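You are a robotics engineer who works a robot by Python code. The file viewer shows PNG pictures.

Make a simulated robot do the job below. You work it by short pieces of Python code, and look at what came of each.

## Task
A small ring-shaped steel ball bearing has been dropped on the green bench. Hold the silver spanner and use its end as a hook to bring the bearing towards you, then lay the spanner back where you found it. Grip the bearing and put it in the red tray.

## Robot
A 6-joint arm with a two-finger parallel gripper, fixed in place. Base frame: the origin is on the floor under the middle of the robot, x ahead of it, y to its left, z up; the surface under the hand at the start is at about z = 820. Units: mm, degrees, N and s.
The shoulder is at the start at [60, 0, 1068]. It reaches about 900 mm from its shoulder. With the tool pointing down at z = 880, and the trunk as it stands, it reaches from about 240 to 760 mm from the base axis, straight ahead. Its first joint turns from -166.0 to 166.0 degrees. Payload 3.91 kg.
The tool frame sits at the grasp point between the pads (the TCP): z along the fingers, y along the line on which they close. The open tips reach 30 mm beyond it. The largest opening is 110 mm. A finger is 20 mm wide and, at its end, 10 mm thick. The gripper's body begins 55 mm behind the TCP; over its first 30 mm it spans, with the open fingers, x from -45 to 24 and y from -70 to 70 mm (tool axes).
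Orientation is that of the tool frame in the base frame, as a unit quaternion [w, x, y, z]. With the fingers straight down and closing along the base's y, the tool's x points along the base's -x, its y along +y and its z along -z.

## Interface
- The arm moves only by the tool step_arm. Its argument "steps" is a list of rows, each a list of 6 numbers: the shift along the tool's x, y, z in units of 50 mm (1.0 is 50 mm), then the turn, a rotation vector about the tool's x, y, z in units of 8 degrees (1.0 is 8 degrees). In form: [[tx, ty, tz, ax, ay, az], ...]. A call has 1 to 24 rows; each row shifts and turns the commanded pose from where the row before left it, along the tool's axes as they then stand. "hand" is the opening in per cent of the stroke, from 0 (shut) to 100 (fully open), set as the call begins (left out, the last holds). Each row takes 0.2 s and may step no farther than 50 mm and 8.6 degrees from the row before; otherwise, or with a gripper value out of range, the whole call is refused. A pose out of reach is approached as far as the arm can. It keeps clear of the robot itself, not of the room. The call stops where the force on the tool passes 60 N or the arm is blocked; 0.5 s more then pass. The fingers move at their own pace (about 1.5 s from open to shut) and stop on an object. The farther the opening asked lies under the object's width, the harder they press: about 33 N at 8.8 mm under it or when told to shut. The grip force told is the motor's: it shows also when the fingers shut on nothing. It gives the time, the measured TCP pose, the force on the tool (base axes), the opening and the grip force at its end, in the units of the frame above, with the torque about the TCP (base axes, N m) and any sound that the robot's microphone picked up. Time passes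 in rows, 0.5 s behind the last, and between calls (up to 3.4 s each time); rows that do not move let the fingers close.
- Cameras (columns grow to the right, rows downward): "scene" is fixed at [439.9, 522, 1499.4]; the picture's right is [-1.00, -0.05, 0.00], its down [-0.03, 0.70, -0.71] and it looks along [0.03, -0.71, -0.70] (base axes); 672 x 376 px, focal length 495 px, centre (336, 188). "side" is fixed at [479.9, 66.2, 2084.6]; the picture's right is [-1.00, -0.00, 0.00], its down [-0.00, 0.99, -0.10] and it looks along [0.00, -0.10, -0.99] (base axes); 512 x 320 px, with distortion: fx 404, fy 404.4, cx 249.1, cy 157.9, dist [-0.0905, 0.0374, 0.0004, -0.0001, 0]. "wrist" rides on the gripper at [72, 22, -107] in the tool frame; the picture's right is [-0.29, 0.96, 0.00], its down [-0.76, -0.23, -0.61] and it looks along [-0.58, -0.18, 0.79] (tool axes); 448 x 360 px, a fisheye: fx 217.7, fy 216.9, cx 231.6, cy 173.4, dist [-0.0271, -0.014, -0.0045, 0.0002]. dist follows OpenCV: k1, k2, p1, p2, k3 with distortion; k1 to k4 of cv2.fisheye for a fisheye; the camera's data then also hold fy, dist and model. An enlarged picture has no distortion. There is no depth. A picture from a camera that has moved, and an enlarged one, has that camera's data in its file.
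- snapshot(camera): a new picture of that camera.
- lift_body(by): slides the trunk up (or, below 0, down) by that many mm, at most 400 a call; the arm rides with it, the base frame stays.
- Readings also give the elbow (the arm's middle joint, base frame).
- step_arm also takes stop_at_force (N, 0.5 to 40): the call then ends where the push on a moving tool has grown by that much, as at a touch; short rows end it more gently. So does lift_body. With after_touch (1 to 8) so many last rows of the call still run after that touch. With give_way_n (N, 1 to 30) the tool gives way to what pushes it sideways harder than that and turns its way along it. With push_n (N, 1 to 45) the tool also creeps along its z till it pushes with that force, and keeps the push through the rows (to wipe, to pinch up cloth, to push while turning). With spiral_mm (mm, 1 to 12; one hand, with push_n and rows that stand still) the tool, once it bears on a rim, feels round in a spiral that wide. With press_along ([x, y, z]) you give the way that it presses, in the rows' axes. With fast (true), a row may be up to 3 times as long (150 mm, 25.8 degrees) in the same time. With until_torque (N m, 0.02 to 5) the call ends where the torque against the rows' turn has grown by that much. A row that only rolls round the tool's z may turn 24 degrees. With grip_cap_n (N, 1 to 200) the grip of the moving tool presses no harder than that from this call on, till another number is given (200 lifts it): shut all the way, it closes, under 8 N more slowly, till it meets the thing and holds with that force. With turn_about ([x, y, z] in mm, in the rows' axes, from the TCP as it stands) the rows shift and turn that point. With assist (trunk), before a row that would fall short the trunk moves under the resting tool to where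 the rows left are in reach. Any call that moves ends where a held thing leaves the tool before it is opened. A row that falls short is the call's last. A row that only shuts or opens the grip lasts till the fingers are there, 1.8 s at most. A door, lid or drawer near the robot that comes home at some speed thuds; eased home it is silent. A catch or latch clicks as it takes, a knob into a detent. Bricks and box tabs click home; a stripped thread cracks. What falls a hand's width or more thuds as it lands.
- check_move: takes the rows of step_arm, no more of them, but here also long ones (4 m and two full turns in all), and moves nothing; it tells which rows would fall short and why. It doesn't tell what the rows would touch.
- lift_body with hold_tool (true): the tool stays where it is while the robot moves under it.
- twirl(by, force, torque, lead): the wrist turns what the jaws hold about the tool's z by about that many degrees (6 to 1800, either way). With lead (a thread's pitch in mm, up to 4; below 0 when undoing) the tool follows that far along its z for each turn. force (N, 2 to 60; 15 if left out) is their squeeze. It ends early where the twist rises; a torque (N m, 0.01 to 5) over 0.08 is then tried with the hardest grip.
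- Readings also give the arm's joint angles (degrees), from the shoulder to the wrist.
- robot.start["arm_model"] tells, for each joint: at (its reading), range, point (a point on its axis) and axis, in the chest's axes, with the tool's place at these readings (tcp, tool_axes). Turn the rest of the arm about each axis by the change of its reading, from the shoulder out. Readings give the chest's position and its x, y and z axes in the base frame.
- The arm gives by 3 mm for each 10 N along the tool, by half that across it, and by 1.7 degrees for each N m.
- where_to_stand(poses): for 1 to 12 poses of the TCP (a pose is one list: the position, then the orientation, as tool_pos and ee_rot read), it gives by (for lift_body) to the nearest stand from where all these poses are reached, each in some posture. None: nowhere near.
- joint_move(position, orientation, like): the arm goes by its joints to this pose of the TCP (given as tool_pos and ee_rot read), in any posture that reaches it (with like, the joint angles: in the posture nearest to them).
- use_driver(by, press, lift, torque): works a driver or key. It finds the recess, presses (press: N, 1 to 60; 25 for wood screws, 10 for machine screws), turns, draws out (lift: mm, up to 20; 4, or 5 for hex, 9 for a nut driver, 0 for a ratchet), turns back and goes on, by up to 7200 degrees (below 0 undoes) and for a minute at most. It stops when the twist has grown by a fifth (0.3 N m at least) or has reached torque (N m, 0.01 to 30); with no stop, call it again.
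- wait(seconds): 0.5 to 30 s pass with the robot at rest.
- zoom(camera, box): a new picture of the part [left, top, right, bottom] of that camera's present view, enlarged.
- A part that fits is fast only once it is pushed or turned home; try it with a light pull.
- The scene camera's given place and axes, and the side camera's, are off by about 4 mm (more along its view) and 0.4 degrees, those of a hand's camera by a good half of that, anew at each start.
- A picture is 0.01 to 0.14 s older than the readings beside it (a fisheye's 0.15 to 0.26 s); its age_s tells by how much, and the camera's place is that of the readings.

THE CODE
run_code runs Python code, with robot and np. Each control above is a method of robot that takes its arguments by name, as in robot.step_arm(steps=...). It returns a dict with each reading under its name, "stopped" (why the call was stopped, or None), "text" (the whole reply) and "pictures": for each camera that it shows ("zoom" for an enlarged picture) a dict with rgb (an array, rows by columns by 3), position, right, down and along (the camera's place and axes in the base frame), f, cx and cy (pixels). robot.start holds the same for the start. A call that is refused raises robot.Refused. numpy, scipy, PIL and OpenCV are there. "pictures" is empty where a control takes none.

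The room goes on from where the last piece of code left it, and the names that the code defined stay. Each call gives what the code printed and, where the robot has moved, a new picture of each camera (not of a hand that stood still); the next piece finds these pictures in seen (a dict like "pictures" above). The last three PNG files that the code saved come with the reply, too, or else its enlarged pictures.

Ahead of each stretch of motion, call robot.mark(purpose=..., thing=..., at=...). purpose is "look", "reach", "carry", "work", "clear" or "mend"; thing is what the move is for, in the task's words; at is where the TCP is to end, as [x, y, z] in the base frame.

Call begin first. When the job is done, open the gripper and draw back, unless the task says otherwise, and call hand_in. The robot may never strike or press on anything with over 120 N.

Request:
begin()

```text
The code runs in /workdir/runs/start0.
time_s: 0.0
tool_pos: [471.3, -150.7, 1073.2]
ee_rot: [0.0, 0.0, 1.0, 0.0]
ft_force: [-0.4, -0.1, 0.4]
wrist_torque: [0.01, 0.06, -0.02]
gripper_width: 110.0
gripper_force: 0.0
joint angles: [20.2, 25.0, 0.0, 82.7, 0.0, 72.2, -20.2]
elbow: [178.7, -44.3, 1411.1]
trunk travel left (down, up): [-508.0, 82.0]
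chest position: [1.1, -0.2, 1067.4]
chest axes: [[1.0, 0.0, -0.0006], [0.0, 1.0, -0.0001], [0.0006, 0.0001, 1.0]]
at 0 s; pictures: scene, wrist, side
```

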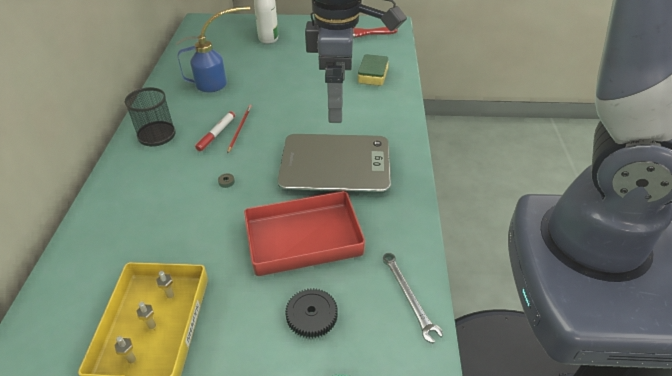

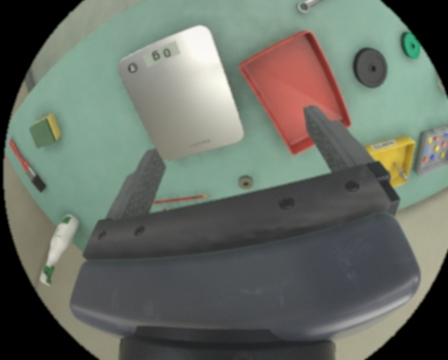

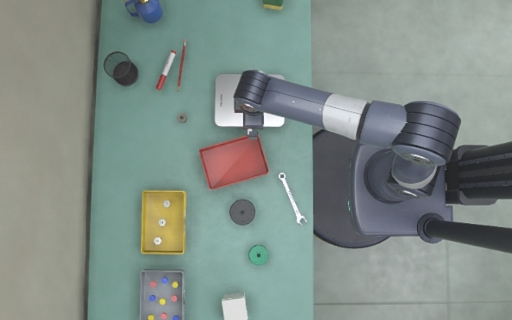

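```python
import numpy as np, cv2
from PIL import Image
print(robot.start.keys())
print(robot.start['arm_model'])
for k,p in robot.start['pictures'].items():
    print(k,{a:(b if a!='rgb' else b.shape) for a,b in p.items()})
z1=robot.zoom(camera='scene',box=[360,240,472,352])
z2=robot.zoom(camera='scene',box=[196,150,256,210])
z3=robot.zoom(camera='side',box=[255,160,330,235])
for z in (z1,z2,z3):
    print(z['text']); print({a:(b if a!='rgb' else b.shape) for a,b in z['pictures']['zoom'].items()})
```

```text
dict_keys(['stopped', 'text', 'time_s', 'tool_pos', 'ee_rot', 'ft_force', 'wrist_torque', 'gripper_width', 'gripper_force', 'joint angles', 'elbow', 'trunk travel left (down, up)', 'chest position', 'chest axes', 'pictures', 'arm_model'])
{'at': [20.18, 25.05, 0.0, 82.71, 0.0, 72.24, -20.18], 'range': [[-164.0, 164.0], [-84.0, 118.0], [0.0, 0.0], [2.0, 152.0], [-164.0, 164.0], [-115.0, 115.0], [-172.0, 172.0]], 'point': [[59.5, -0.1, -165.4], [59.4, -0.1, 0.2], [102.7, -16.1, 99.2], [178.3, -44.0, 342.7], [265.9, -76.1, 281.4], [470.1, -151.2, 211.8], [470.2, -151.2, 141.8]], 'axis': [[0.0006, 0.0001, -1.0], [0.345, 0.9386, 0.0003], [0.0, 0.0, 0.0], [0.345, 0.9386, 0.0003], [0.8941, -0.3285, -0.3045], [0.345, 0.9386, 0.0003], [0.0005, 0.0001, -1.0]], 'slides': [False, False, False, False, False, False, False], 'tcp': [470.2, -151.2, 6.8], 'tool_axes': [[-1.0, 0.0, -0.0005], [0.0, 1.0, 0.0001], [0.0005, 0.0001, -1.0]]}
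scene {'position': array([ 439.9,  522. , 1499.4]), 'right': array([-0.9989, -0.0464,  0.    ]), 'down': array([-0.0324,  0.6986, -0.7148]), 'along': array([ 0.0332, -0.714 , -0.6993]), 'f': 495.2, 'cx': 336.0, 'cy': 188.0, 'age_s': 0.077, 'rgb': (376, 672, 3)}
wrist {'position': array([ 398.2, -129.2, 1181.5]), 'right': array([ 0.2911,  0.9567, -0.0011]), 'down': array([ 0.7601, -0.2305,  0.6076]), 'along': array([ 0.5811, -0.1777, -0.7942]), 'f': 217.7, 'cx': 231.6, 'cy': 173.4, 'fy': 216.9, 'dist': array([-0.0271, -0.014 , -0.0045,  0.0002]), 'model': 'fisheye', 'age_s': 0.202, 'rgb': (360, 448, 3)}
side {'position': array([ 479.9,   66.2, 2084.6]), 'right': array([-1.    , -0.0046,  0.    ]), 'down': array([-0.0046,  0.9948, -0.1014]), 'along': array([ 5.000e-04, -1.014e-01, -9.949e-01]), 'f': 404.0, 'cx': 249.1, 'cy': 157.9, 'fy': 404.4, 'dist': array([-0.0905,  0.0374,  0.0004, -0.0001,  0.    ]), 'model': 'radial', 'age_s': 0.08, 'rgb': (320, 512, 3)}
3.36 times; it has an f, cx and cy of its own
{'position': array([ 439.9,  522. , 1499.4]), 'right': array([-0.9989, -0.0464,  0.    ]), 'down': array([-0.0324,  0.6986, -0.7148]), 'along': array([ 0.0332, -0.714 , -0.6993]), 'f': 1662.6, 'cx': 67.4, 'cy': -174.6, 'age_s': 0.077, 'rgb': (376, 672, 3)}
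6.27 times; it has an f, cx and cy of its own
{'position': array([ 439.9,  522. , 1499.4]), 'right': array([-0.9989, -0.0464,  0.    ]), 'down': array([-0.0324,  0.6986, -0.7148]), 'along': array([ 0.0332, -0.714 , -0.6993]), 'f': 3103.5, 'cx': 1025.3, 'cy': 238.1, 'age_s': 0.077, 'rgb': (376, 672, 3)}
4.24 times; it has an f, cx and cy of its own
{'position': array([ 479.9,   66.2, 2084.6]), 'right': array([-1.    , -0.0046,  0.    ]), 'down': array([-0.0046,  0.9948, -0.1014]), 'along': array([ 5.000e-04, -1.014e-01, -9.949e-01]), 'f': 1712.8, 'cx': 70.7, 'cy': -8.9, 'age_s': 0.08, 'rgb': (320, 512, 3)}
at 0 s; pictures: 002_zoom.png, 003_zoom.png, 004_zoom.png
```

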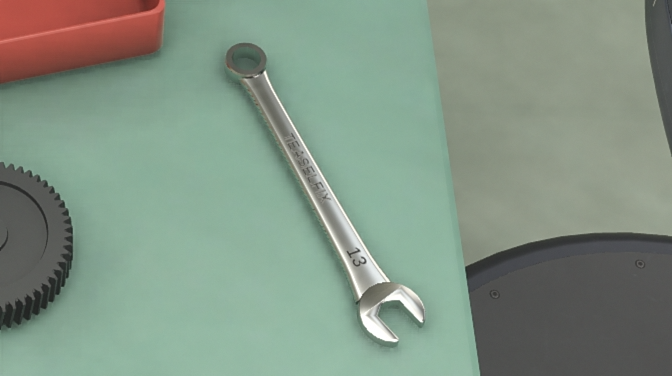

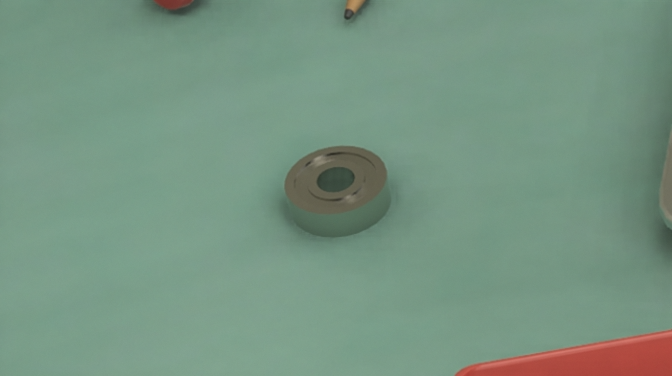

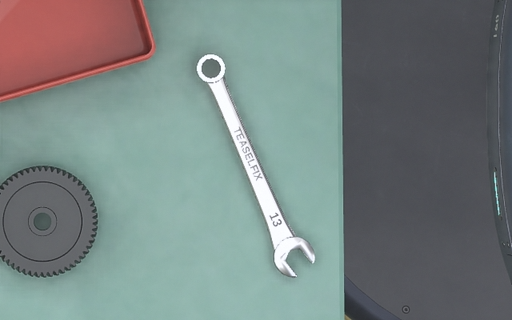

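```python
def ray(p,u,v):
    if p.get('model')=='fisheye':
        K=np.array([[p['f'],0,p['cx']],[0,p['fy'],p['cy']],[0,0,1]])
        xy=cv2.fisheye.undistortPoints(np.array([[[u,v]]],float),K,np.array(p['dist']))[0,0]
    elif p.get('model')=='radial':
        K=np.array([[p['f'],0,p['cx']],[0,p['fy'],p['cy']],[0,0,1]])
        xy=cv2.undistortPoints(np.array([[[u,v]]],float),K,np.array(p['dist']))[0,0]
    else:
        xy=[(u-p['cx'])/p['f'],(v-p['cy'])/p.get('fy',p['f'])]
    d=xy[0]*np.array(p['right'])+xy[1]*np.array(p['down'])+np.array(p['along'])
    return np.array(p['position'],float),d/np.linalg.norm(d)
def onz(p,u,v,z):
    o,d=ray(p,u,v); return o+d*(z-o[2])/d[2]
def tri(*rs):
    A=np.zeros((3,3));b=np.zeros(3)
    for o,d in rs:
        M=np.eye(3)-np.outer(d,d);A+=M;b+=M@o
    x=np.linalg.solve(A,b)
    return x,[np.linalg.norm(np.cross(x-o,d)) for o,d in rs]
np.set_printoptions(precision=1,suppress=True)
P1,P2,P3=[z['pictures']['zoom'] for z in (z1,z2,z3)]
print('ring',tri(ray(P1,246,59),ray(P3,211,68)))
print('jaw tip1',tri(ray(P1,397,342),ray(P3,296,276)))
print('jaw tip2',tri(ray(P1,423,321),ray(P3,313,263)))
print('13',tri(ray(P1,357,257),ray(P3,275,219)))
z4=robot.zoom(camera='side',box=[155,95,215,140]);P4=z4['pictures']['zoom']
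z5=robot.zoom(camera='side',box=[140,60,320,200]);P5=z5['pictures']['zoom']
z6=robot.zoom(camera='wrist',box=[216,153,276,213]);P6=z6['pictures']['zoom']
```

```text
ring (array([374.8,  -6.1, 819. ]), [np.float64(1.7758708045923146), np.float64(1.7758708045922744)])
jaw tip1 (array([312.3, 146.1, 815.1]), [np.float64(2.2367441396141556), np.float64(2.2367441396142413)])
jaw tip2 (array([300.1, 136.5, 817.4]), [np.float64(2.230129437674989), np.float64(2.2301294376750946)])
13 (array([327.3, 104.7, 816.5]), [np.float64(2.489144870616915), np.float64(2.4891448706169146)])
at 0 s; pictures: 005_zoom.png, 006_zoom.png, 007_zoom.png
```

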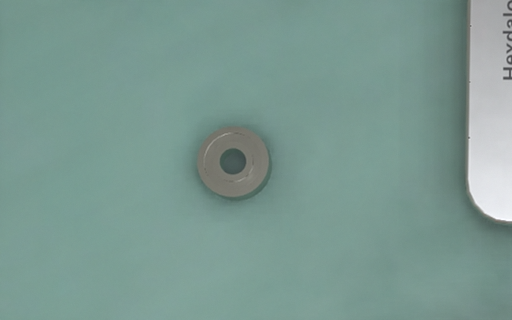

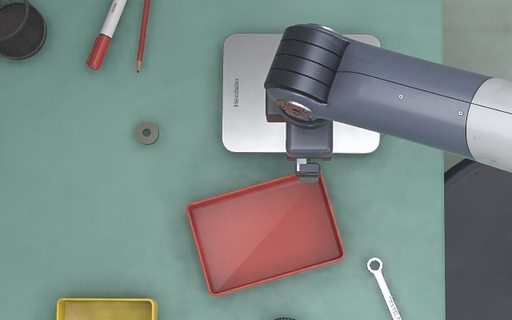

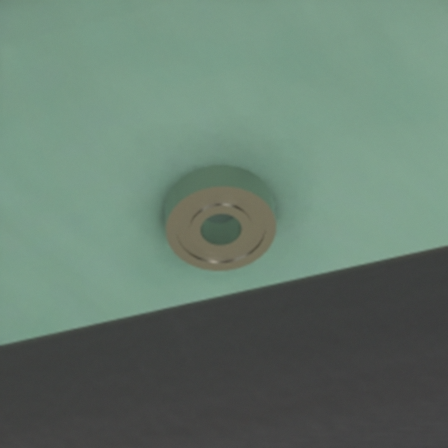

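```python
print('bearing top',tri(ray(P2,336,179),ray(P4,233,161),ray(P6,221,228)))
print(tri(ray(P2,336,179),ray(P4,233,161)),tri(ray(P2,336,179),ray(P6,221,228)),tri(ray(P4,233,161),ray(P6,221,228)))
for z in (825,829):
  print(onz(P4,197,161,z),onz(P4,269,161,z),onz(P2,285,183,z),onz(P2,387,175,z), onz(P6,166,228,z),onz(P6,276,228,z))
print('scale',[onz(P5,u,v,838) for u,v in [(222,34),(222,153),(381,153),(381,36)]])
print('tray',[onz(P5,u,v,850) for u,v in [(187,205),(211,296),(344,258),(322,170)]])
print('pencil tip',onz(P5,139,74,820),'marker',onz(P5,92,69,828),'cup',onz(P5,45,35,820))
print('ring',onz(P3,211,68,822),onz(P1,246,59,822))
print('ring edge',onz(P3,196,68,822),onz(P3,226,68,822))
print('jaw',onz(P3,296,276,822),onz(P3,313,263,822),onz(P3,293,252,822))
z7=robot.zoom(camera='side',box=[275,190,323,230]);P7=z7['pictures']['zoom']
z8=robot.zoom(camera='scene',box=[400,300,462,352]);P8=z8['pictures']['zoom']
z9=robot.zoom(camera='scene',box=[365,245,427,297]);P9=z9['pictures']['zoom']
```

```text
bearing top (array([ 695.2, -188.7,  822.1]), [np.float64(2.808455773007425), np.float64(1.8623805395257276), np.float64(2.1858574453688115)])
(array([ 695.7, -191.9,  816.6]), [np.float64(1.1526561309860452), np.float64(1.1526561309860832)]) (array([ 693.8, -186.7,  823.8]), [np.float64(2.1399946148360045), np.float64(2.139994614835925)]) (array([ 695.1, -188.6,  825.6]), [np.float64(1.190108070737983), np.float64(1.1901080707380436)])
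[ 711.6 -189.8  825. ] [ 679.2 -190.   825. ] [ 707.1 -180.6  825. ] [ 675.6 -185.8  825. ] [ 690.7 -203.   825. ] [ 700.1 -171.9  825. ]
[ 710.8 -189.   829. ] [ 678.5 -189.2  829. ] [ 705.5 -176.4  829. ] [ 674.2 -181.6  829. ] [ 687.4 -202.2  829. ] [ 696.7 -171.5  829. ]
scale [array([ 590.8, -327.7,  838. ]), array([ 588.5, -159. ,  838. ]), array([ 369., -160.,  838.]), array([ 368.3, -325.9,  838. ])]
tray [array([634.1, -85. , 850. ]), array([599.7,  38.2, 850. ]), array([420.7, -13.9, 850. ]), array([ 450.7, -134. ,  850. ])]
pencil tip [ 708.9 -274.8  820. ] marker [ 773.6 -279.6  828. ] cup [ 843.6 -330.8  820. ]
ring [376.8  -6.  822. ] [373.3  -3.9 822. ]
ring edge [387.9  -5.9 822. ] [365.7  -6.  822. ]
jaw [315.4 145.4 822. ] [302.9 136.  822. ] [317.5 128.1 822. ]
at 0 s; pictures: 008_zoom.png, 009_zoom.png, 010_zoom.png
```

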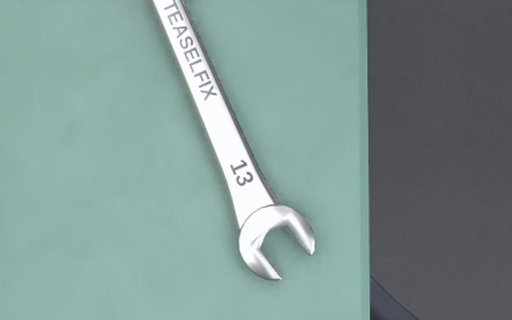

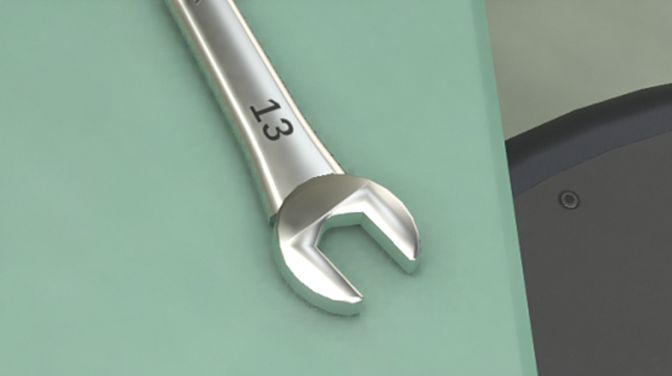

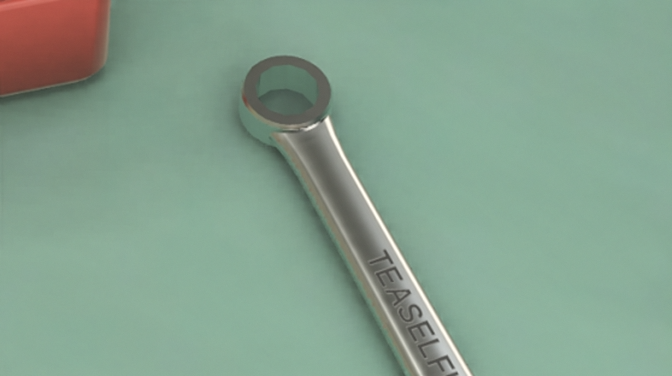

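```python
from scipy.spatial.transform import Rotation as Rot, Slerp
def q2R(q): return Rot.from_quat([q[1],q[2],q[3],q[0]]).as_matrix()
def R2q(R):
    q=Rot.from_matrix(R).as_quat(); return [float(q[3]),float(q[0]),float(q[1]),float(q[2])]
def Rdown(az):  # tool x points to azimuth az
    a=np.radians(az); x=np.array([np.cos(a),np.sin(a),0]); z=np.array([0,0,-1.]); return np.c_[x,np.cross(z,x),z]
def rotv(ax,deg): 
    ax=np.array(ax,float); return Rot.from_rotvec(ax/np.linalg.norm(ax)*np.radians(deg)).as_matrix()
last=robot.start
def pose(r=None):
    r=r or last; return np.array(r['tool_pos'],float),q2R(r['ee_rot'])
def rows_from(p,R,poses):
    rows=[]
    for p2,R2 in poses:
        t=R.T@(p2-p)/50; w=np.degrees(Rot.from_matrix(R.T@R2).as_rotvec())/8
        rows.append([float(v) for v in np.r_[t,w]]); p,R=p2,R2
    return rows
def ease(n,a=0.25):
    t=(np.arange(n)+0.5)/n; v=np.minimum(1,np.minimum(t,1-t)/a); return np.cumsum(v)/v.sum()
def bez(pts,s):
    pts=[np.array(p,float) for p in pts]
    while len(pts)>1: pts=[a*(1-s)+b*s for a,b in zip(pts[:-1],pts[1:])]
    return pts[0]
def path(pts,R0,R1,n,r0=0,r1=1,a=0.25):
    ss=np.linspace(0,1,400); P=np.array([bez(pts,s) for s in ss]); L=np.r_[0,np.cumsum(np.linalg.norm(np.diff(P,axis=0),axis=1))]
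    sl=Slerp([0,1],Rot.from_matrix([R0,R1])); out=[]
    for e in ease(n,a):
        s=np.interp(e*L[-1],L,ss) if L[-1]>1e-6 else e
        out.append((bez(pts,s),sl(float(np.clip((e-r0)/(r1-r0),0,1))).as_matrix()))
    return out
def rowmax(rows):
    r=np.array(rows); return np.linalg.norm(r[:,:3],axis=1).max()*50,np.linalg.norm(r[:,3:],axis=1).max()*8
def proj(p,X):
    d=np.array(X,float)-p['position']; c=np.array([d@p['right'],d@p['down'],d@p['along']])
    x,y=c[0]/c[2],c[1]/c[2]
    if p.get('model')=='fisheye':
        r=np.hypot(x,y);th=np.arctan(r);k=p['dist'];s=th*(1+k[0]*th**2+k[1]*th**4+k[2]*th**6+k[3]*th**8)/r;x*=s;y*=s
    elif p.get('model')=='radial':
        r2=x*x+y*y;k=p['dist'];s=1+k[0]*r2+k[1]*r2*r2;x*=s;y*=s
    return np.array([p['cx']+p['f']*x,p['cy']+p.get('fy',p['f'])*y])
a=onz(P3,211,68,822); b=onz(P7,254,212,820); print(a,b,np.degrees(np.arctan2(*(b-a)[[1,0]])))
a2=onz(P9,287,91,823); b2=onz(P8,307,192,820); print(a2,b2,np.degrees(np.arctan2(*(b2-a2)[[1,0]])))
print('tips',onz(P7,281,278,820),onz(P7,312,254,820),onz(P8,362,299,820),onz(P8,414,259,820))
Rg=Rdown(114); pg=np.array([345,61,900.])
p,R=pose()
rows=rows_from(p,R,path([p,[390,-10,1060],[345,61,990],pg],R,Rg,14,0,0.9))
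print(rowmax(rows)); print(robot.check_move(steps=rows)['text'])
d=np.array([-0.877,0.48,0]); az=np.degrees(np.arctan2(d[1],d[0]))
for th in (45,55):
    Rh=Rdown(az)@rotv([0,1,0],-th); print(Rh.round(2).tolist())
    ps=[]
    for tip in ([694+26,-187-14,819],[604,-138,819]):
        t=np.array(tip)-Rh@np.array([88,0,27]); print(t, t+Rh@np.array([72,22,-107])); ps.append([float(v) for v in t]+R2q(Rh))
    print(robot.where_to_stand(poses=ps+[[345,61,846]+R2q(Rg)])['text'])
```

```text
[376.8  -6.  822. ] [325.  119.9 820. ] 112.38007604948892
[373.3  -3.1 823. ] [319.5 123.8 820. ] 113.00479986634606
tips [314.6 145.4 820. ] [302.4 136.1 820. ] [310.2 147.9 820. ] [298.6 138.3 820. ]
(np.float64(31.38143403522524), np.float64(6.9369369369369425))
every row is in reach
[[-0.62, 0.48, 0.62], [0.34, 0.88, -0.34], [-0.71, 0.0, -0.71]]
[ 757.8 -221.7  900.3] [ 657.4 -141.6  925.1]
[ 641.8 -158.7  900.3] [541.4 -78.6 925.1]
by: 0.0
[[-0.5, 0.48, 0.72], [0.28, 0.88, -0.39], [-0.82, 0.0, -0.57]]
[ 744.9 -214.6  906.6] [ 642.3 -133.4  909. ]
[ 628.9 -151.6  906.6] [526.3 -70.4 909. ]
by: 0.0
at 0 s; pictures: scene, wrist, side
```

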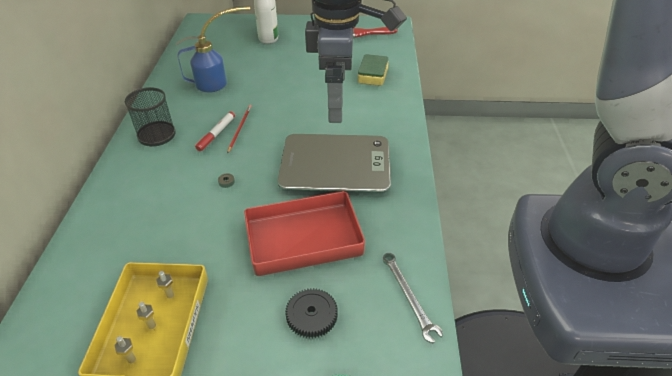

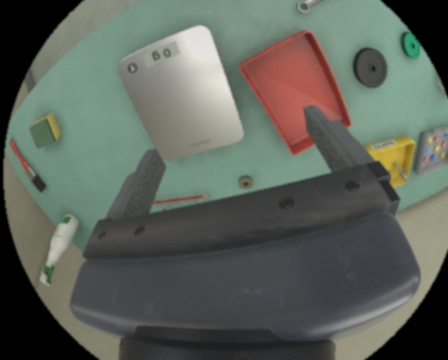

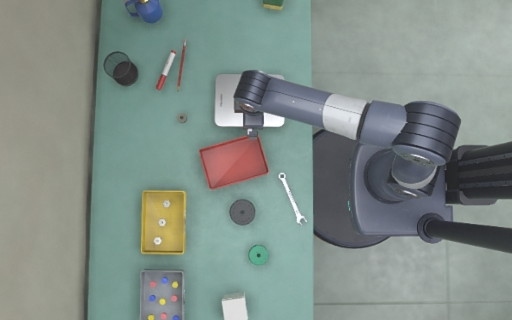

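```python
Rg=Rdown(112.7); pg=np.array([346,64.7,890.])
robot.mark(purpose='reach',thing='silver spanner',at=[346,64.7,846])
p,R=pose()
rows=rows_from(p,R,path([p,[390,-10,1060],[346,64.7,990],pg],R,Rg,14,0,0.9))
last=robot.step_arm(steps=rows,hand=36)
print(last['text'])
W1=robot.snapshot(camera='wrist')['pictures']['wrist']
print(proj(W1,[375,-4.5,822]),proj(W1,[312,146,820]))
Z1=robot.zoom(camera='wrist',box=[130,20,330,220])['pictures']['zoom']
Z2=robot.zoom(camera='scene',box=[340,200,490,350])['pictures']['zoom']
```

```text
time_s: 3.9
tool_pos: [345.9, 63.5, 890.2]
ee_rot: [-0.001, 0.555, 0.832, -0.002]
ft_force: [0.5, 0.0, 0.3]
wrist_torque: [0.0, -0.01, -0.01]
gripper_width: 39.6
gripper_force: 0.0
joint angles: [-12.6, 28.9, 0.0, 120.9, -0.3, 30.4, 80.3]
elbow: [204.5, 32.4, 1400.0]
joints allow a turn about the tool's z of: [90.0, -250.0]
trunk travel left (down, up): [-508.0, 82.0]
chest position: [0.9, 0.3, 1067.4]
chest axes: [[1.0, 0.0, -0.0004], [0.0, 1.0, -0.0006], [0.0004, 0.0006, 1.0]]
[253.5 181.1] [199.8  22.8]
at 4 s; pictures: scene, wrist, side, 017_zoom.png, 018_zoom.png
```

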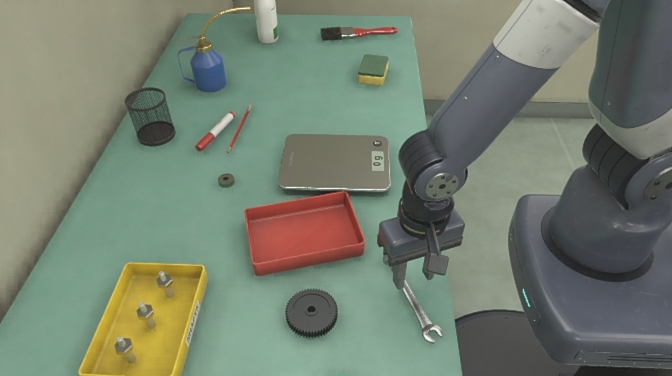

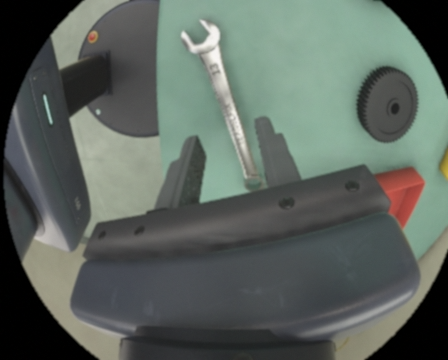

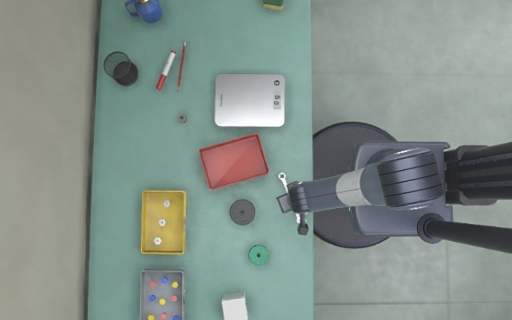

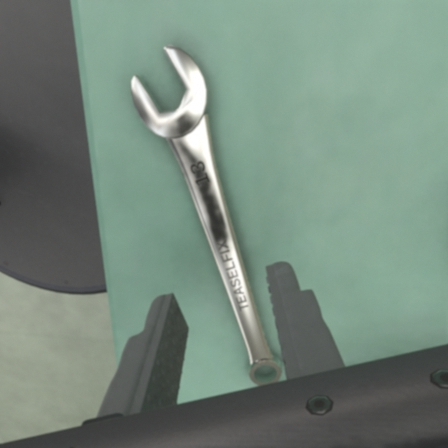

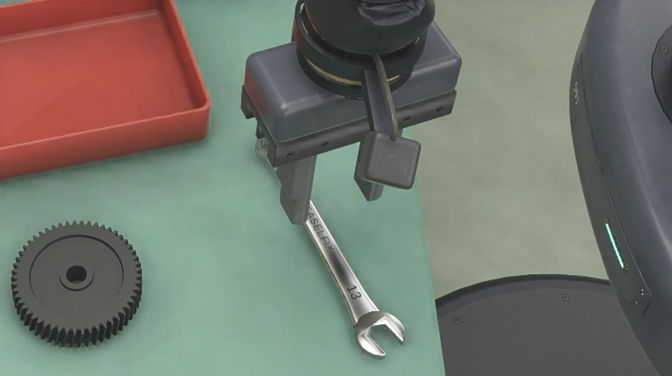

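```python
p,R=pose()
def tool(X): return R.T@(np.array(X)-p)
print('ring',tri(ray(Z1,266,372),ray(P1,246,59),ray(P3,211,68)))
print('13',tri(ray(Z1,199,172),ray(P1,357,257),ray(P3,275,219)))
print('tipA',tri(ray(Z1,165,47),ray(P7,281,278),ray(P8,362,299)))
print('tipB',tri(ray(Z1,135,76),ray(P7,312,254),ray(P8,414,259)))
for z in (817,820,823):
    print(z,[tool(onz(Z1,u,v,z+dz)) for u,v,dz in [(266,372,2),(258,345,0),(228,262,0),(199,172,0),(165,47,0),(135,76,0)]])
def overlay(P,pts,name,s=2):
    im=cv2.resize(np.ascontiguousarray(P['rgb']),None,fx=s,fy=s,interpolation=cv2.INTER_CUBIC)
    for X in pts:
        u,v=proj(P,X); cv2.circle(im,(int(round(u*s)),int(round(v*s))),2,(255,0,255),-1)
    Image.fromarray(im).save(name)
tips=[p+R@np.array([x,y,30]) for x in (-10,10) for y in (-29.8,-19.8,19.8,29.8)]
Z3=robot.zoom(camera='wrist',box=[165,90,295,220])['pictures']['zoom']
Z4=robot.zoom(camera='scene',box=[380,250,455,300])['pictures']['zoom']
overlay(Z3,tips,'a.png');overlay(Z4,tips,'b.png')
```

```text
ring (array([375.7,  -5.3, 823. ]), [np.float64(1.7498670141053783), np.float64(2.9412557539660207), np.float64(1.3589950098006858)])
13 (array([327.1, 105.2, 816.7]), [np.float64(0.968997527018047), np.float64(2.3289813294293844), np.float64(2.735955195830365)])
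tipA (array([312.1, 147.2, 818.8]), [np.float64(1.5380786471644985), np.float64(2.9129651154256173), np.float64(2.0366546885730687)])
tipB (array([300. , 137.5, 818.5]), [np.float64(1.2712483064027131), np.float64(2.559647221695352), np.float64(1.7144518220044977)])
817 [array([-80.4,   1.5,  71.2]), array([-58.4,   1.6,  73.2]), array([ 0.7, -0.7, 73.2]), array([46.8, -0.9, 73.2]), array([92. ,  1.3, 73.1]), array([ 87.4, -13.9,  73.2])]
820 [array([-77.8,   1.9,  68.2]), array([-56.2,   1.9,  70.2]), array([ 1.9, -0.3, 70.2]), array([47.2, -0.5, 70.2]), array([91.7,  1.6, 70.1]), array([ 87.1, -13.4,  70.2])]
823 [array([-75.3,   2.2,  65.2]), array([-54.1,   2.2,  67.2]), array([ 3. ,  0. , 67.2]), array([47.6, -0.2, 67.2]), array([91.4,  1.9, 67.1]), array([ 86.9, -12.8,  67.2])]
at 4 s; pictures: a.png, b.png
```

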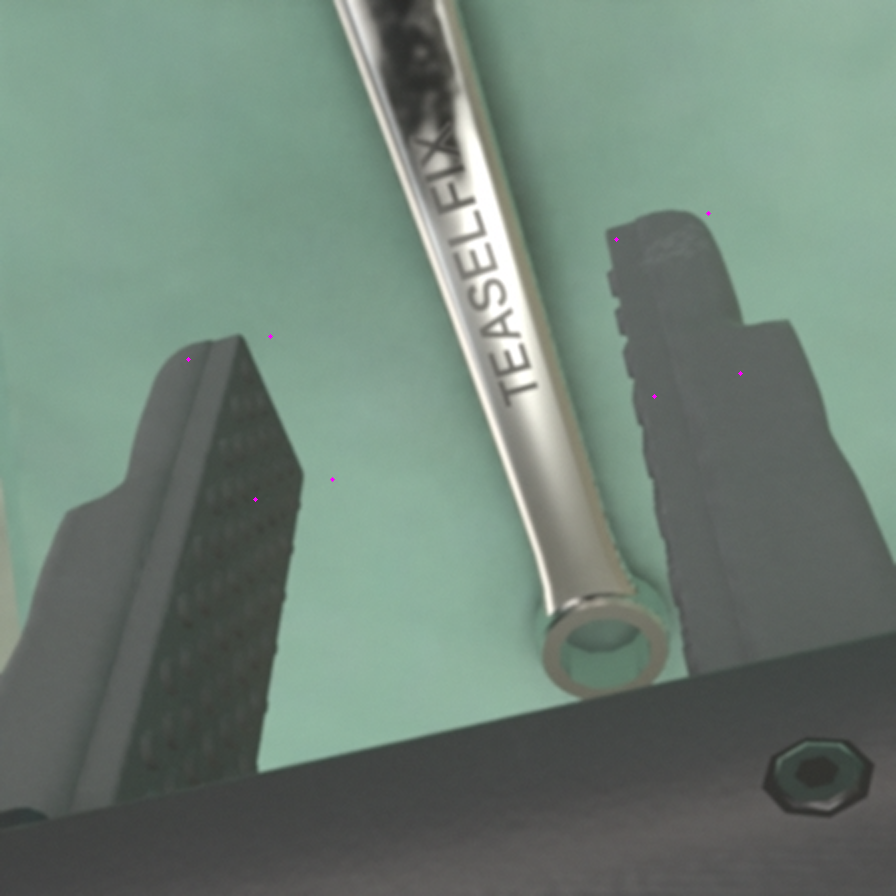

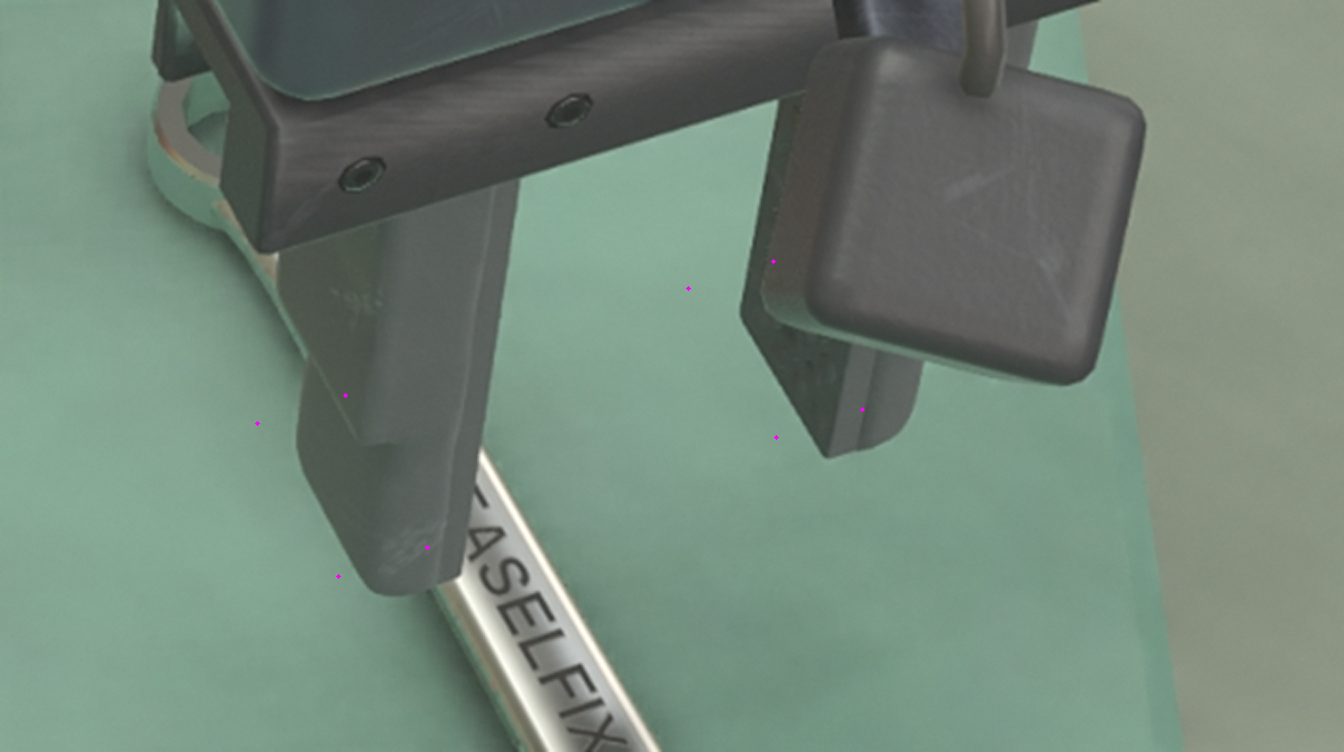

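```python
pose1=pose()
Rg=Rdown(113.0)
p,R=pose()
gxy=np.array([347.8,64.0])
poses=path([p,np.r_[gxy,875],np.r_[gxy,853]],R,Rg,8,0,0.6,a=0.15)+[(np.r_[gxy,853-1.2*i],Rg) for i in range(1,12)]
last=robot.step_arm(steps=rows_from(p,R,poses),stop_at_force=3)
print(last['text'])
```

```text
time_s: 7.3
tool_pos: [348.6, 64.7, 850.3]
ee_rot: [0.001, 0.551, 0.834, 0.003]
ft_force: [-0.1, -0.4, 1.3]
wrist_torque: [-0.03, 0.05, 0.02]
gripper_width: 39.6
gripper_force: 0.5
joint angles: [-12.6, 36.7, 0.0, 120.8, 0.5, 22.2, 79.1]
elbow: [250.1, 40.1, 1377.0]
joints allow a turn about the tool's z of: [90.0, -250.0]
trunk travel left (down, up): [-508.0, 82.0]
chest position: [1.0, 0.3, 1067.4]
chest axes: [[1.0, 0.0, -0.0005], [0.0, 1.0, -0.0006], [0.0005, 0.0006, 1.0]]
stopped in row 14: the force on the tool changed by as much as was asked; the commanded pose now lies on the row's line, as far along as the tool got
at 7 s; pictures: scene, wrist, side
```

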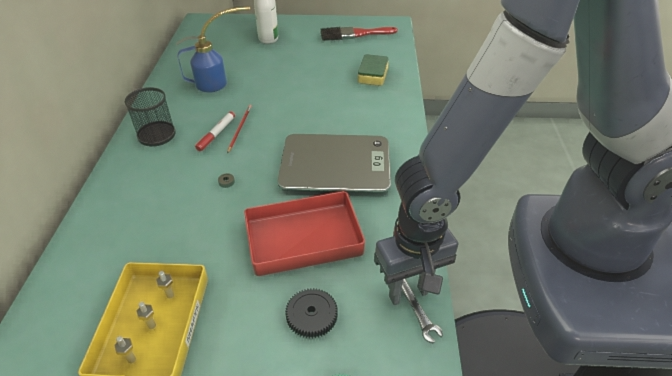

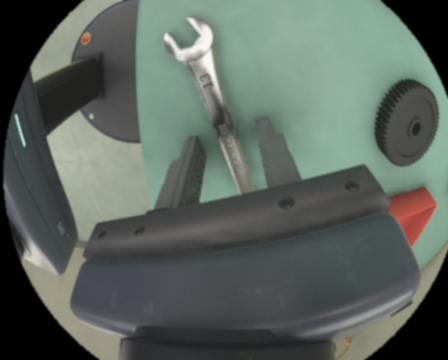

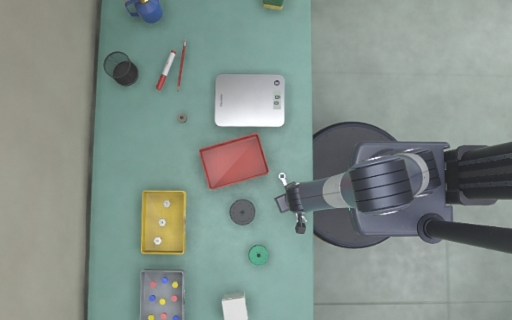

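```python
Z5=robot.zoom(camera='wrist',box=[130,0,330,200])['pictures']['zoom']; pose2=pose()
last=robot.step_arm(steps=[[0,0,-0.01,0,0,0]]+[[0]*6]*4,hand=0)
print(last['text'])
grasp_pose=pose()
Z6=robot.zoom(camera='wrist',box=[130,0,330,200])['pictures']['zoom']
Z7=robot.zoom(camera='scene',box=[365,265,465,350])['pictures']['zoom']
```

```text
time_s: 8.9
tool_pos: [348.6, 64.4, 850.7]
ee_rot: [0.001, 0.551, 0.834, 0.003]
ft_force: [0.3, 0.4, 0.1]
mean force: [-0.03, 0.07, -0.19]
wrist_torque: [-0.01, 0.02, 0.0]
gripper_width: 12.3
gripper_force: 32.9
joint angles: [-12.5, 36.6, 0.0, 120.8, 0.4, 22.3, 79.1]
elbow: [248.3, 42.1, 1375.9]
joints allow a turn about the tool's z of: [90.0, -250.0]
trunk travel left (down, up): [-508.0, 82.0]
chest position: [-0.7, 0.1, 1067.5]
chest axes: [[1.0, 0.0, -0.0006], [0.0, 1.0, -0.0006], [0.0006, 0.0006, 1.0]]
at 9 s; pictures: scene, wrist, side, 024_zoom.png, 026_zoom.png, 027_zoom.png
```

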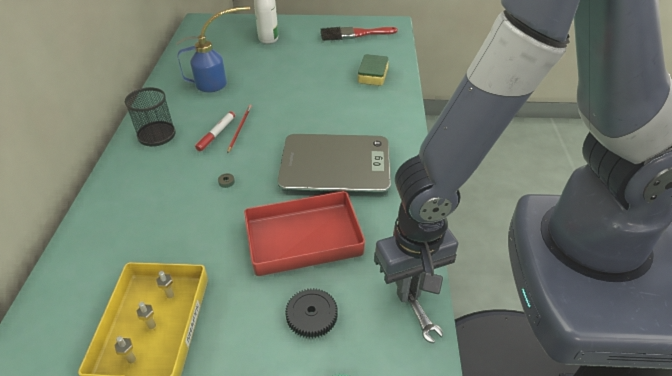

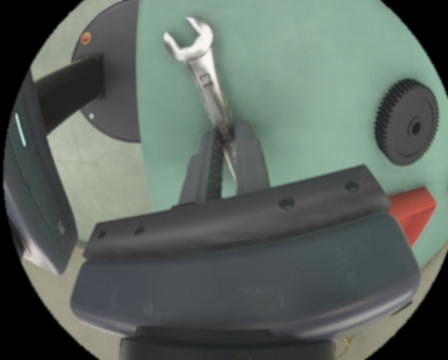

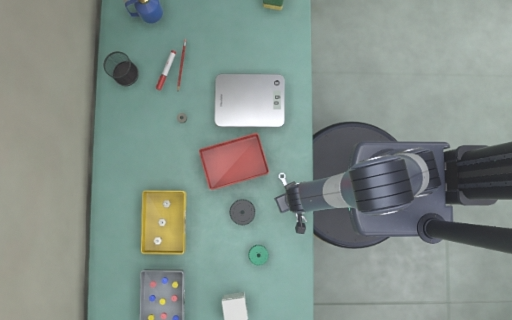

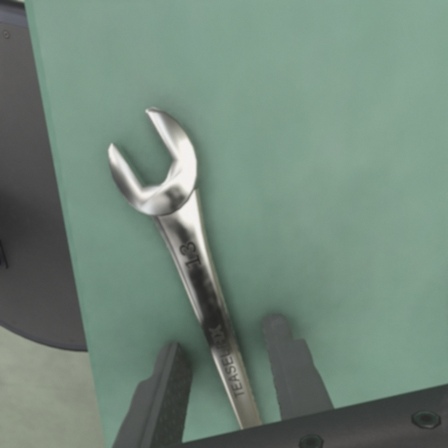

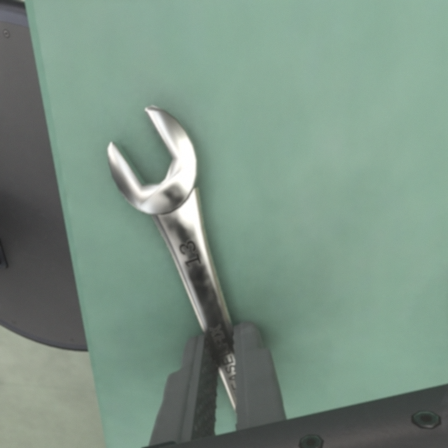

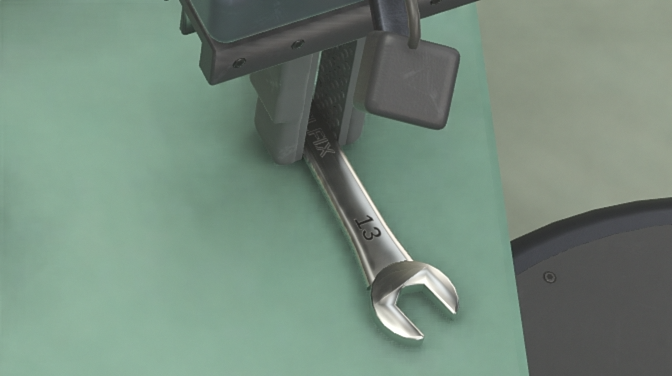

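```python
from scipy.optimize import least_squares
pose0=pose(robot.start)
def corr(P,cam,x,ps=None):
    i={'scene':0,'side':6,'wrist':12}[cam]; dt=x[i:i+3]; dw=np.radians(x[i+3:i+6])
    if cam=='wrist': dt=ps[1]@dt; dw=ps[1]@dw
    M=Rot.from_rotvec(dw).as_matrix(); Q=dict(P); Q['position']=P['position']+dt
    for k in('right','down','along'): Q[k]=M@P[k]
    return Q
def T(ps,v): return ps[0]+ps[1]@np.array(v,float)
fixed=[(Z3,'wrist',pose1,(120,167.5),T(pose1,(10,-21,30))),(Z3,'wrist',pose1,(151.5,236.5),T(pose1,(-10,-21,30))),(Z3,'wrist',pose1,(303.5,115),T(pose1,(10,21,30))),
(Z4,'scene',None,(414,229),T(pose1,(10,-21,30))),(Z4,'scene',None,(370.5,157.5),T(pose1,(-10,-21,30))),(Z4,'scene',None,(230.5,288.5),T(pose1,(10,21,30)))]
pts={'ring':([376,-5,828],1.5,[(Z3,'wrist',pose1,(303,325)),(P9,'scene',None,(287,91)),(P3,'side',None,(211,68))]),
'13':([328,104,825],1.5,[(Z1,'wrist',pose1,(199,172)),(Z5,'wrist',pose2,(189,253)),(P8,'scene',None,(272,119)),(P7,'side',None,(241,173))]),
'A':([313,146,826],1.5,[(Z1,'wrist',pose1,(165,48)),(Z5,'wrist',pose2,(146,110)),(P8,'scene',None,(362,299)),(P7,'side',None,(281,277))]),
'B':([301,137,826],1.5,[(Z1,'wrist',pose1,(136,77)),(Z5,'wrist',pose2,(112,143)),(P8,'scene',None,(413,259)),(P7,'side',None,(311,254))]),
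'brg':([694,-187,830],1.5,[(P2,'scene',None,(336,179)),(P4,'side',None,(233,161)),(P6,'wrist',pose0,(221,228))])}
def res(x):
    r=list(x[:18]/np.array([4,4,4,.4,.4,.4]*2+[2.2]*3+[.22]*3))
    def e(P,c,ps,uv,X):
        Q=corr(P,c,x,ps); return (proj(Q,X)-uv)*np.linalg.norm(X-Q['position'])/Q['f']/0.5
    for P,c,ps,uv,X in fixed: r+=list(e(P,c,ps,uv,X))
    for i,(k,(X0,sz,obs)) in enumerate(pts.items()):
        X=x[18+3*i:21+3*i]; r.append((X[2]-X0[2])/sz)
        for P,c,ps,uv in obs: r+=list(e(P,c,ps,uv,X))
    return np.array(r)
s=least_squares(res,np.r_[np.zeros(18),np.concatenate([v[0] for v in pts.values()])]); cal=s.x[:18]
print(np.round(cal,2).tolist(),np.abs(s.fun).max(),s.cost)
X={k:s.x[18+3*i:21+3*i] for i,k in enumerate(pts)}
p,R=grasp_pose
for k,v in X.items(): print(k,v,R.T@(v-p))
Q=corr(Z6,'wrist',cal,grasp_pose)
print('jaw',[R.T@(onz(Q,u,v,825.5)-p) for u,v in [(145,108),(153,106),(111,141),(107,148),(197,160),(125,200),(172,158),(141,186)]])
Q5=corr(P5,'side',cal)
print('scale',[onz(Q5,u,v,840) for u,v in [(222,34),(222,153),(381,153),(381,36)]])
print('tray',[onz(Q5,u,v,855) for u,v in [(187,205),(211,296),(344,258),(322,170)]])
Z8=robot.zoom(camera='scene',box=[205,150,405,280])['pictures']['zoom']
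Z9=robot.zoom(camera='side',box=[165,100,295,195])['pictures']['zoom']
```

```text
[4.36, -1.43, -0.93, -0.15, -0.04, -0.09, 0.41, 0.0, -4.53, 0.16, 0.03, 0.11, -1.51, 1.12, -0.29, -0.29, 0.05, -0.04] 2.161809847861679 22.529939545802534
ring [377.8  -2.1 829.5] [-72.6   0.6  21.1]
13 [330.5 107.7 826. ] [46.9  0.2 24.7]
A [315.5 148.  825.7] [89.8  2.2 25.2]
B [304.1 138.6 825.7] [ 85.6 -12.   25.1]
brg [ 693.9 -184.   828.7] [-364.   220.1   22.8]
jaw [array([90.4,  2.6, 25.4]), array([90.1,  5.2, 25.4]), array([ 86.3, -11.6,  25.3]), array([ 85.1, -13.8,  25.3]), array([73.5, 13.6, 25.4]), array([ 70.3, -15.1,  25.2]), array([76.5,  5.8, 25.4]), array([72.4, -7.7, 25.3])]
scale [array([ 590.6, -321.6,  840. ]), array([ 588.1, -154. ,  840. ]), array([ 369.9, -155.4,  840. ]), array([ 369.5, -320.2,  840. ])]
tray [array([632.9, -80. , 855. ]), array([598.6,  42.1, 855. ]), array([421.1,  -9.9, 855. ]), array([ 451.1, -128.9,  855. ])]
at 9 s; pictures: 029_zoom.png, 030_zoom.png
```

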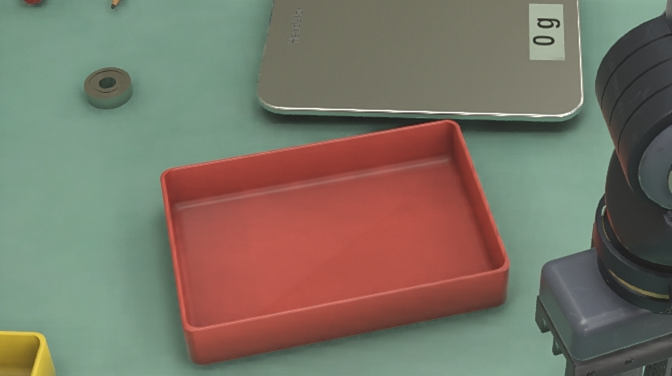

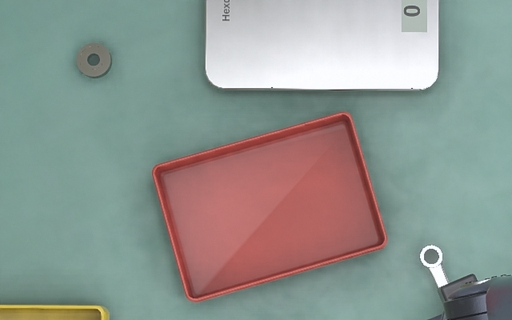

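```python
M=np.array([88,-4.6,27.])
B=np.array([694,-184,820.3]); Bt=np.array([590,-125,820.3])
d=(Bt-B)/np.linalg.norm(Bt-B); az=np.degrees(np.arctan2(d[1],d[0])); th=55
Rh=Rdown(az)@rotv([0,1,0],-th)@rotv([0,0,1],15)
print('tip line',Rh@np.array([4.4,16.2,0]))
p,R=pose(); m0=p+R@M; m1=B-27*d+[0,0,30]
mp=path([m0,m0+[0,0,150],[560,-90,960],m1+[0,0,90],m1],R,Rh,22,0.08,0.9)
poses=[(m-Rm@M,Rm) for m,Rm in mp]
rows=rows_from(p,R,poses); print(rowmax(rows))
for a,b in poses[::2]: print(a,a+b@M,a+b@np.array([-84,0,30]))
ck=robot.check_move(steps=rows)['text']; print(ck)
if 'every row' in ck:
    robot.mark(purpose='carry',thing='silver spanner, its open end behind the bearing',at=[float(v) for v in poses[-1][0]])
    last=robot.step_arm(steps=rows); print(last['text']); print(poses[-1][0],R2q(Rh))
    Z10=robot.zoom(camera='wrist',box=[130,0,330,200])['pictures']['zoom']
    Z11=robot.zoom(camera='scene',box=[170,110,290,200])['pictures']['zoom']
```

```text
tip line [ 8.3 14.6 -0. ]
(np.float64(39.0951406159446), np.float64(4.346375862107799))
[348.6  64.4 854.1] [310.  143.6 827.2] [381.8 -12.8 824. ]
[352.9  60.4 880.6] [314.2 139.7 853.8] [386.  -16.7 850.5]
[379.2  39.  926.9] [340.1 116.  894.6] [415.6 -38.5 902. ]
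[430.   -1.1 967.9] [391.1  70.2 924.4] [472.5 -78.4 954.4]
[483.7 -43.2 992.3] [446.5  21.6 938.4] [ 531.1 -118.7  990.9]
[ 537.4  -84.5 1006.8] [503.3 -27.1 943.3] [ 588.2 -157.1 1017.6]
[ 590.5 -124.6 1013.2] [560.8 -75.2 941.3] [ 643.2 -192.8 1036.1]
[ 642.5 -163.  1011. ] [ 618.6 -122.1  932. ] [ 695.6 -225.8 1045.8]
[ 692.4 -198.5  995.9] [ 675.4 -166.4  911.2] [ 744.2 -254.7 1041.8]
[ 724.9 -221.6  965.3] [ 710.2 -192.2  879.2] [ 776.  -275.6 1014.5]
[ 732.1 -226.7  939.8] [ 717.4 -197.3  853.7] [ 783.2 -280.7  989.1]
every row is in reach
time_s: 14.3
tool_pos: [731.5, -225.9, 935.8]
ee_rot: [0.456, 0.336, 0.822, -0.059]
ft_force: [-0.4, -0.1, -1.0]
wrist_torque: [0.01, 0.0, -0.01]
gripper_width: 12.3
gripper_force: 33.4
joint angles: [15.2, 58.7, 0.0, 68.7, -96.7, 12.0, 120.1]
elbow: [344.7, -76.1, 1284.6]
joints allow a turn about the tool's z of: [50.0, -290.0]
trunk travel left (down, up): [-508.0, 82.0]
chest position: [0.9, 0.8, 1068.5]
chest axes: [[1.0, 0.0, -0.0012], [0.0, 1.0, 0.0], [0.0012, 0.0, 1.0]]
[ 732.2 -226.7  936.4] [0.4580229774993835, 0.3363423334994459, 0.8207691836756974, -0.05853831144708731]
at 14 s; pictures: scene, wrist, side, 033_zoom.png, 034_zoom.png
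```

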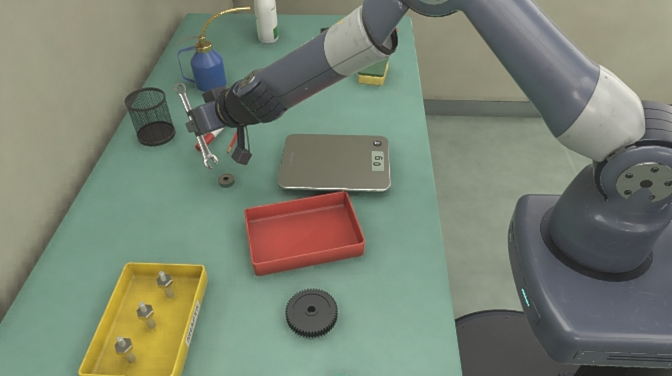

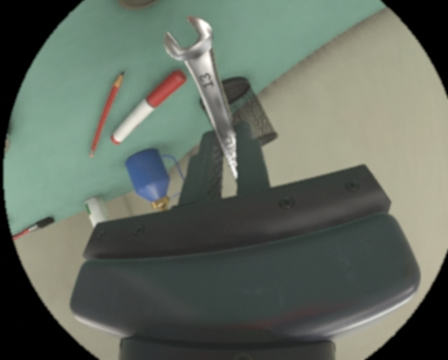

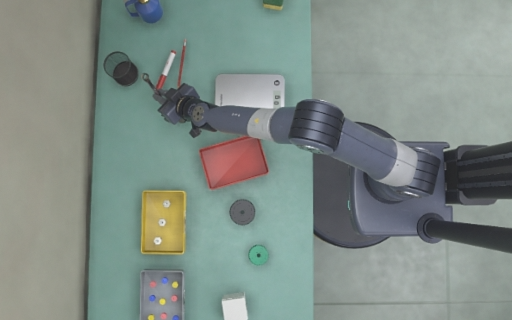

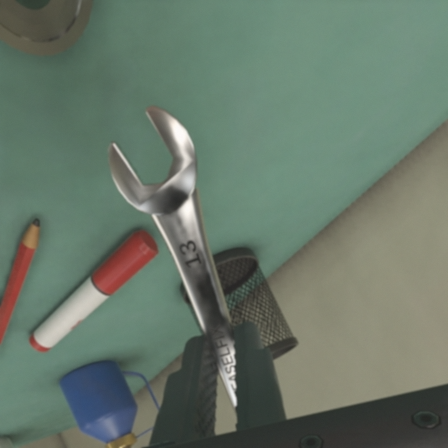

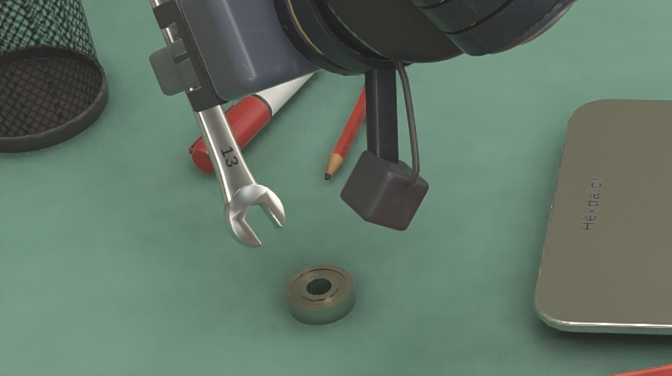

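```python
pose3=pose()
Q=corr(Z10,'wrist',cal,pose3); Qs=corr(Z11,'scene',cal)
circ=[np.array([694+16*np.cos(t),-184+16*np.sin(t),830]) for t in np.linspace(0,2*np.pi,25)]
tp=[T(pose3,(90.2,2.6,25)),T(pose3,(86,-11.8,25))]
overlay(Q,circ+tp,'a.png'); overlay(Qs,circ+tp,'b.png')
am=robot.start['arm_model']
def fk(q,r=None):
    r=r or last
    pp=np.array(am['tcp']);RR=np.array(am['tool_axes']).T
    for i in reversed(range(7)):
        ax=np.array(am['axis'][i])
        if np.linalg.norm(ax)<.5: continue
        Mx=rotv(ax,q[i]-am['at'][i]);c=np.array(am['point'][i]);pp=c+Mx@(pp-c);RR=Mx@RR
    C=np.array(r['chest axes']).T
    return np.array(r['chest position'])+C@pp,C@RR
def ik(p,R,q0):
    f=lambda q:(lambda a:np.r_[a[0]-p,300*Rot.from_matrix(R.T@a[1]).as_rotvec(),1e-3*(q-q0)])(fk(q))
    return least_squares(f,q0).x
q=np.array(last['joint angles'])
for m in [B-27*d+[0,0,3]]+[B+s*d+[0,0,3] for s in range(-10,111,20)]+[B+95*d+[0,0,60]]:
    q=ik(m-Rh@M,Rh,q); print(m,q)
```

```text
[ 717.5 -197.3  823.3] [  15.4   62.    -0.    68.  -109.5   12.3  133.2]
[ 702.7 -188.9  823.3] [  14.9   60.2    0.    72.2 -118.1   13.6  142.3]
[ 685.3 -179.1  823.3] [  14.4   58.2    0.    76.9 -125.7   15.3  150.5]
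[ 667.9 -169.2  823.3] [  13.7   56.3    0.    81.4 -131.3   17.3  156.8]
[ 650.5 -159.3  823.3] [  13.1   54.5    0.    85.7 -135.4   19.3  161.7]
[ 633.1 -149.5  823.3] [  12.4   52.8    0.    89.8 -138.5   21.5  165.6]
[ 615.7 -139.6  823.3] [  11.6   51.2    0.    93.8 -140.8   23.6  168.8]
[ 598.3 -129.7  823.3] [  10.7   49.8    0.    97.7 -142.6   25.8  171.5]
[ 611.4 -137.1  880.3] [  11.4   43.1    0.    95.2 -127.9   18.9  155.1]
at 14 s; pictures: a.png, b.png
```

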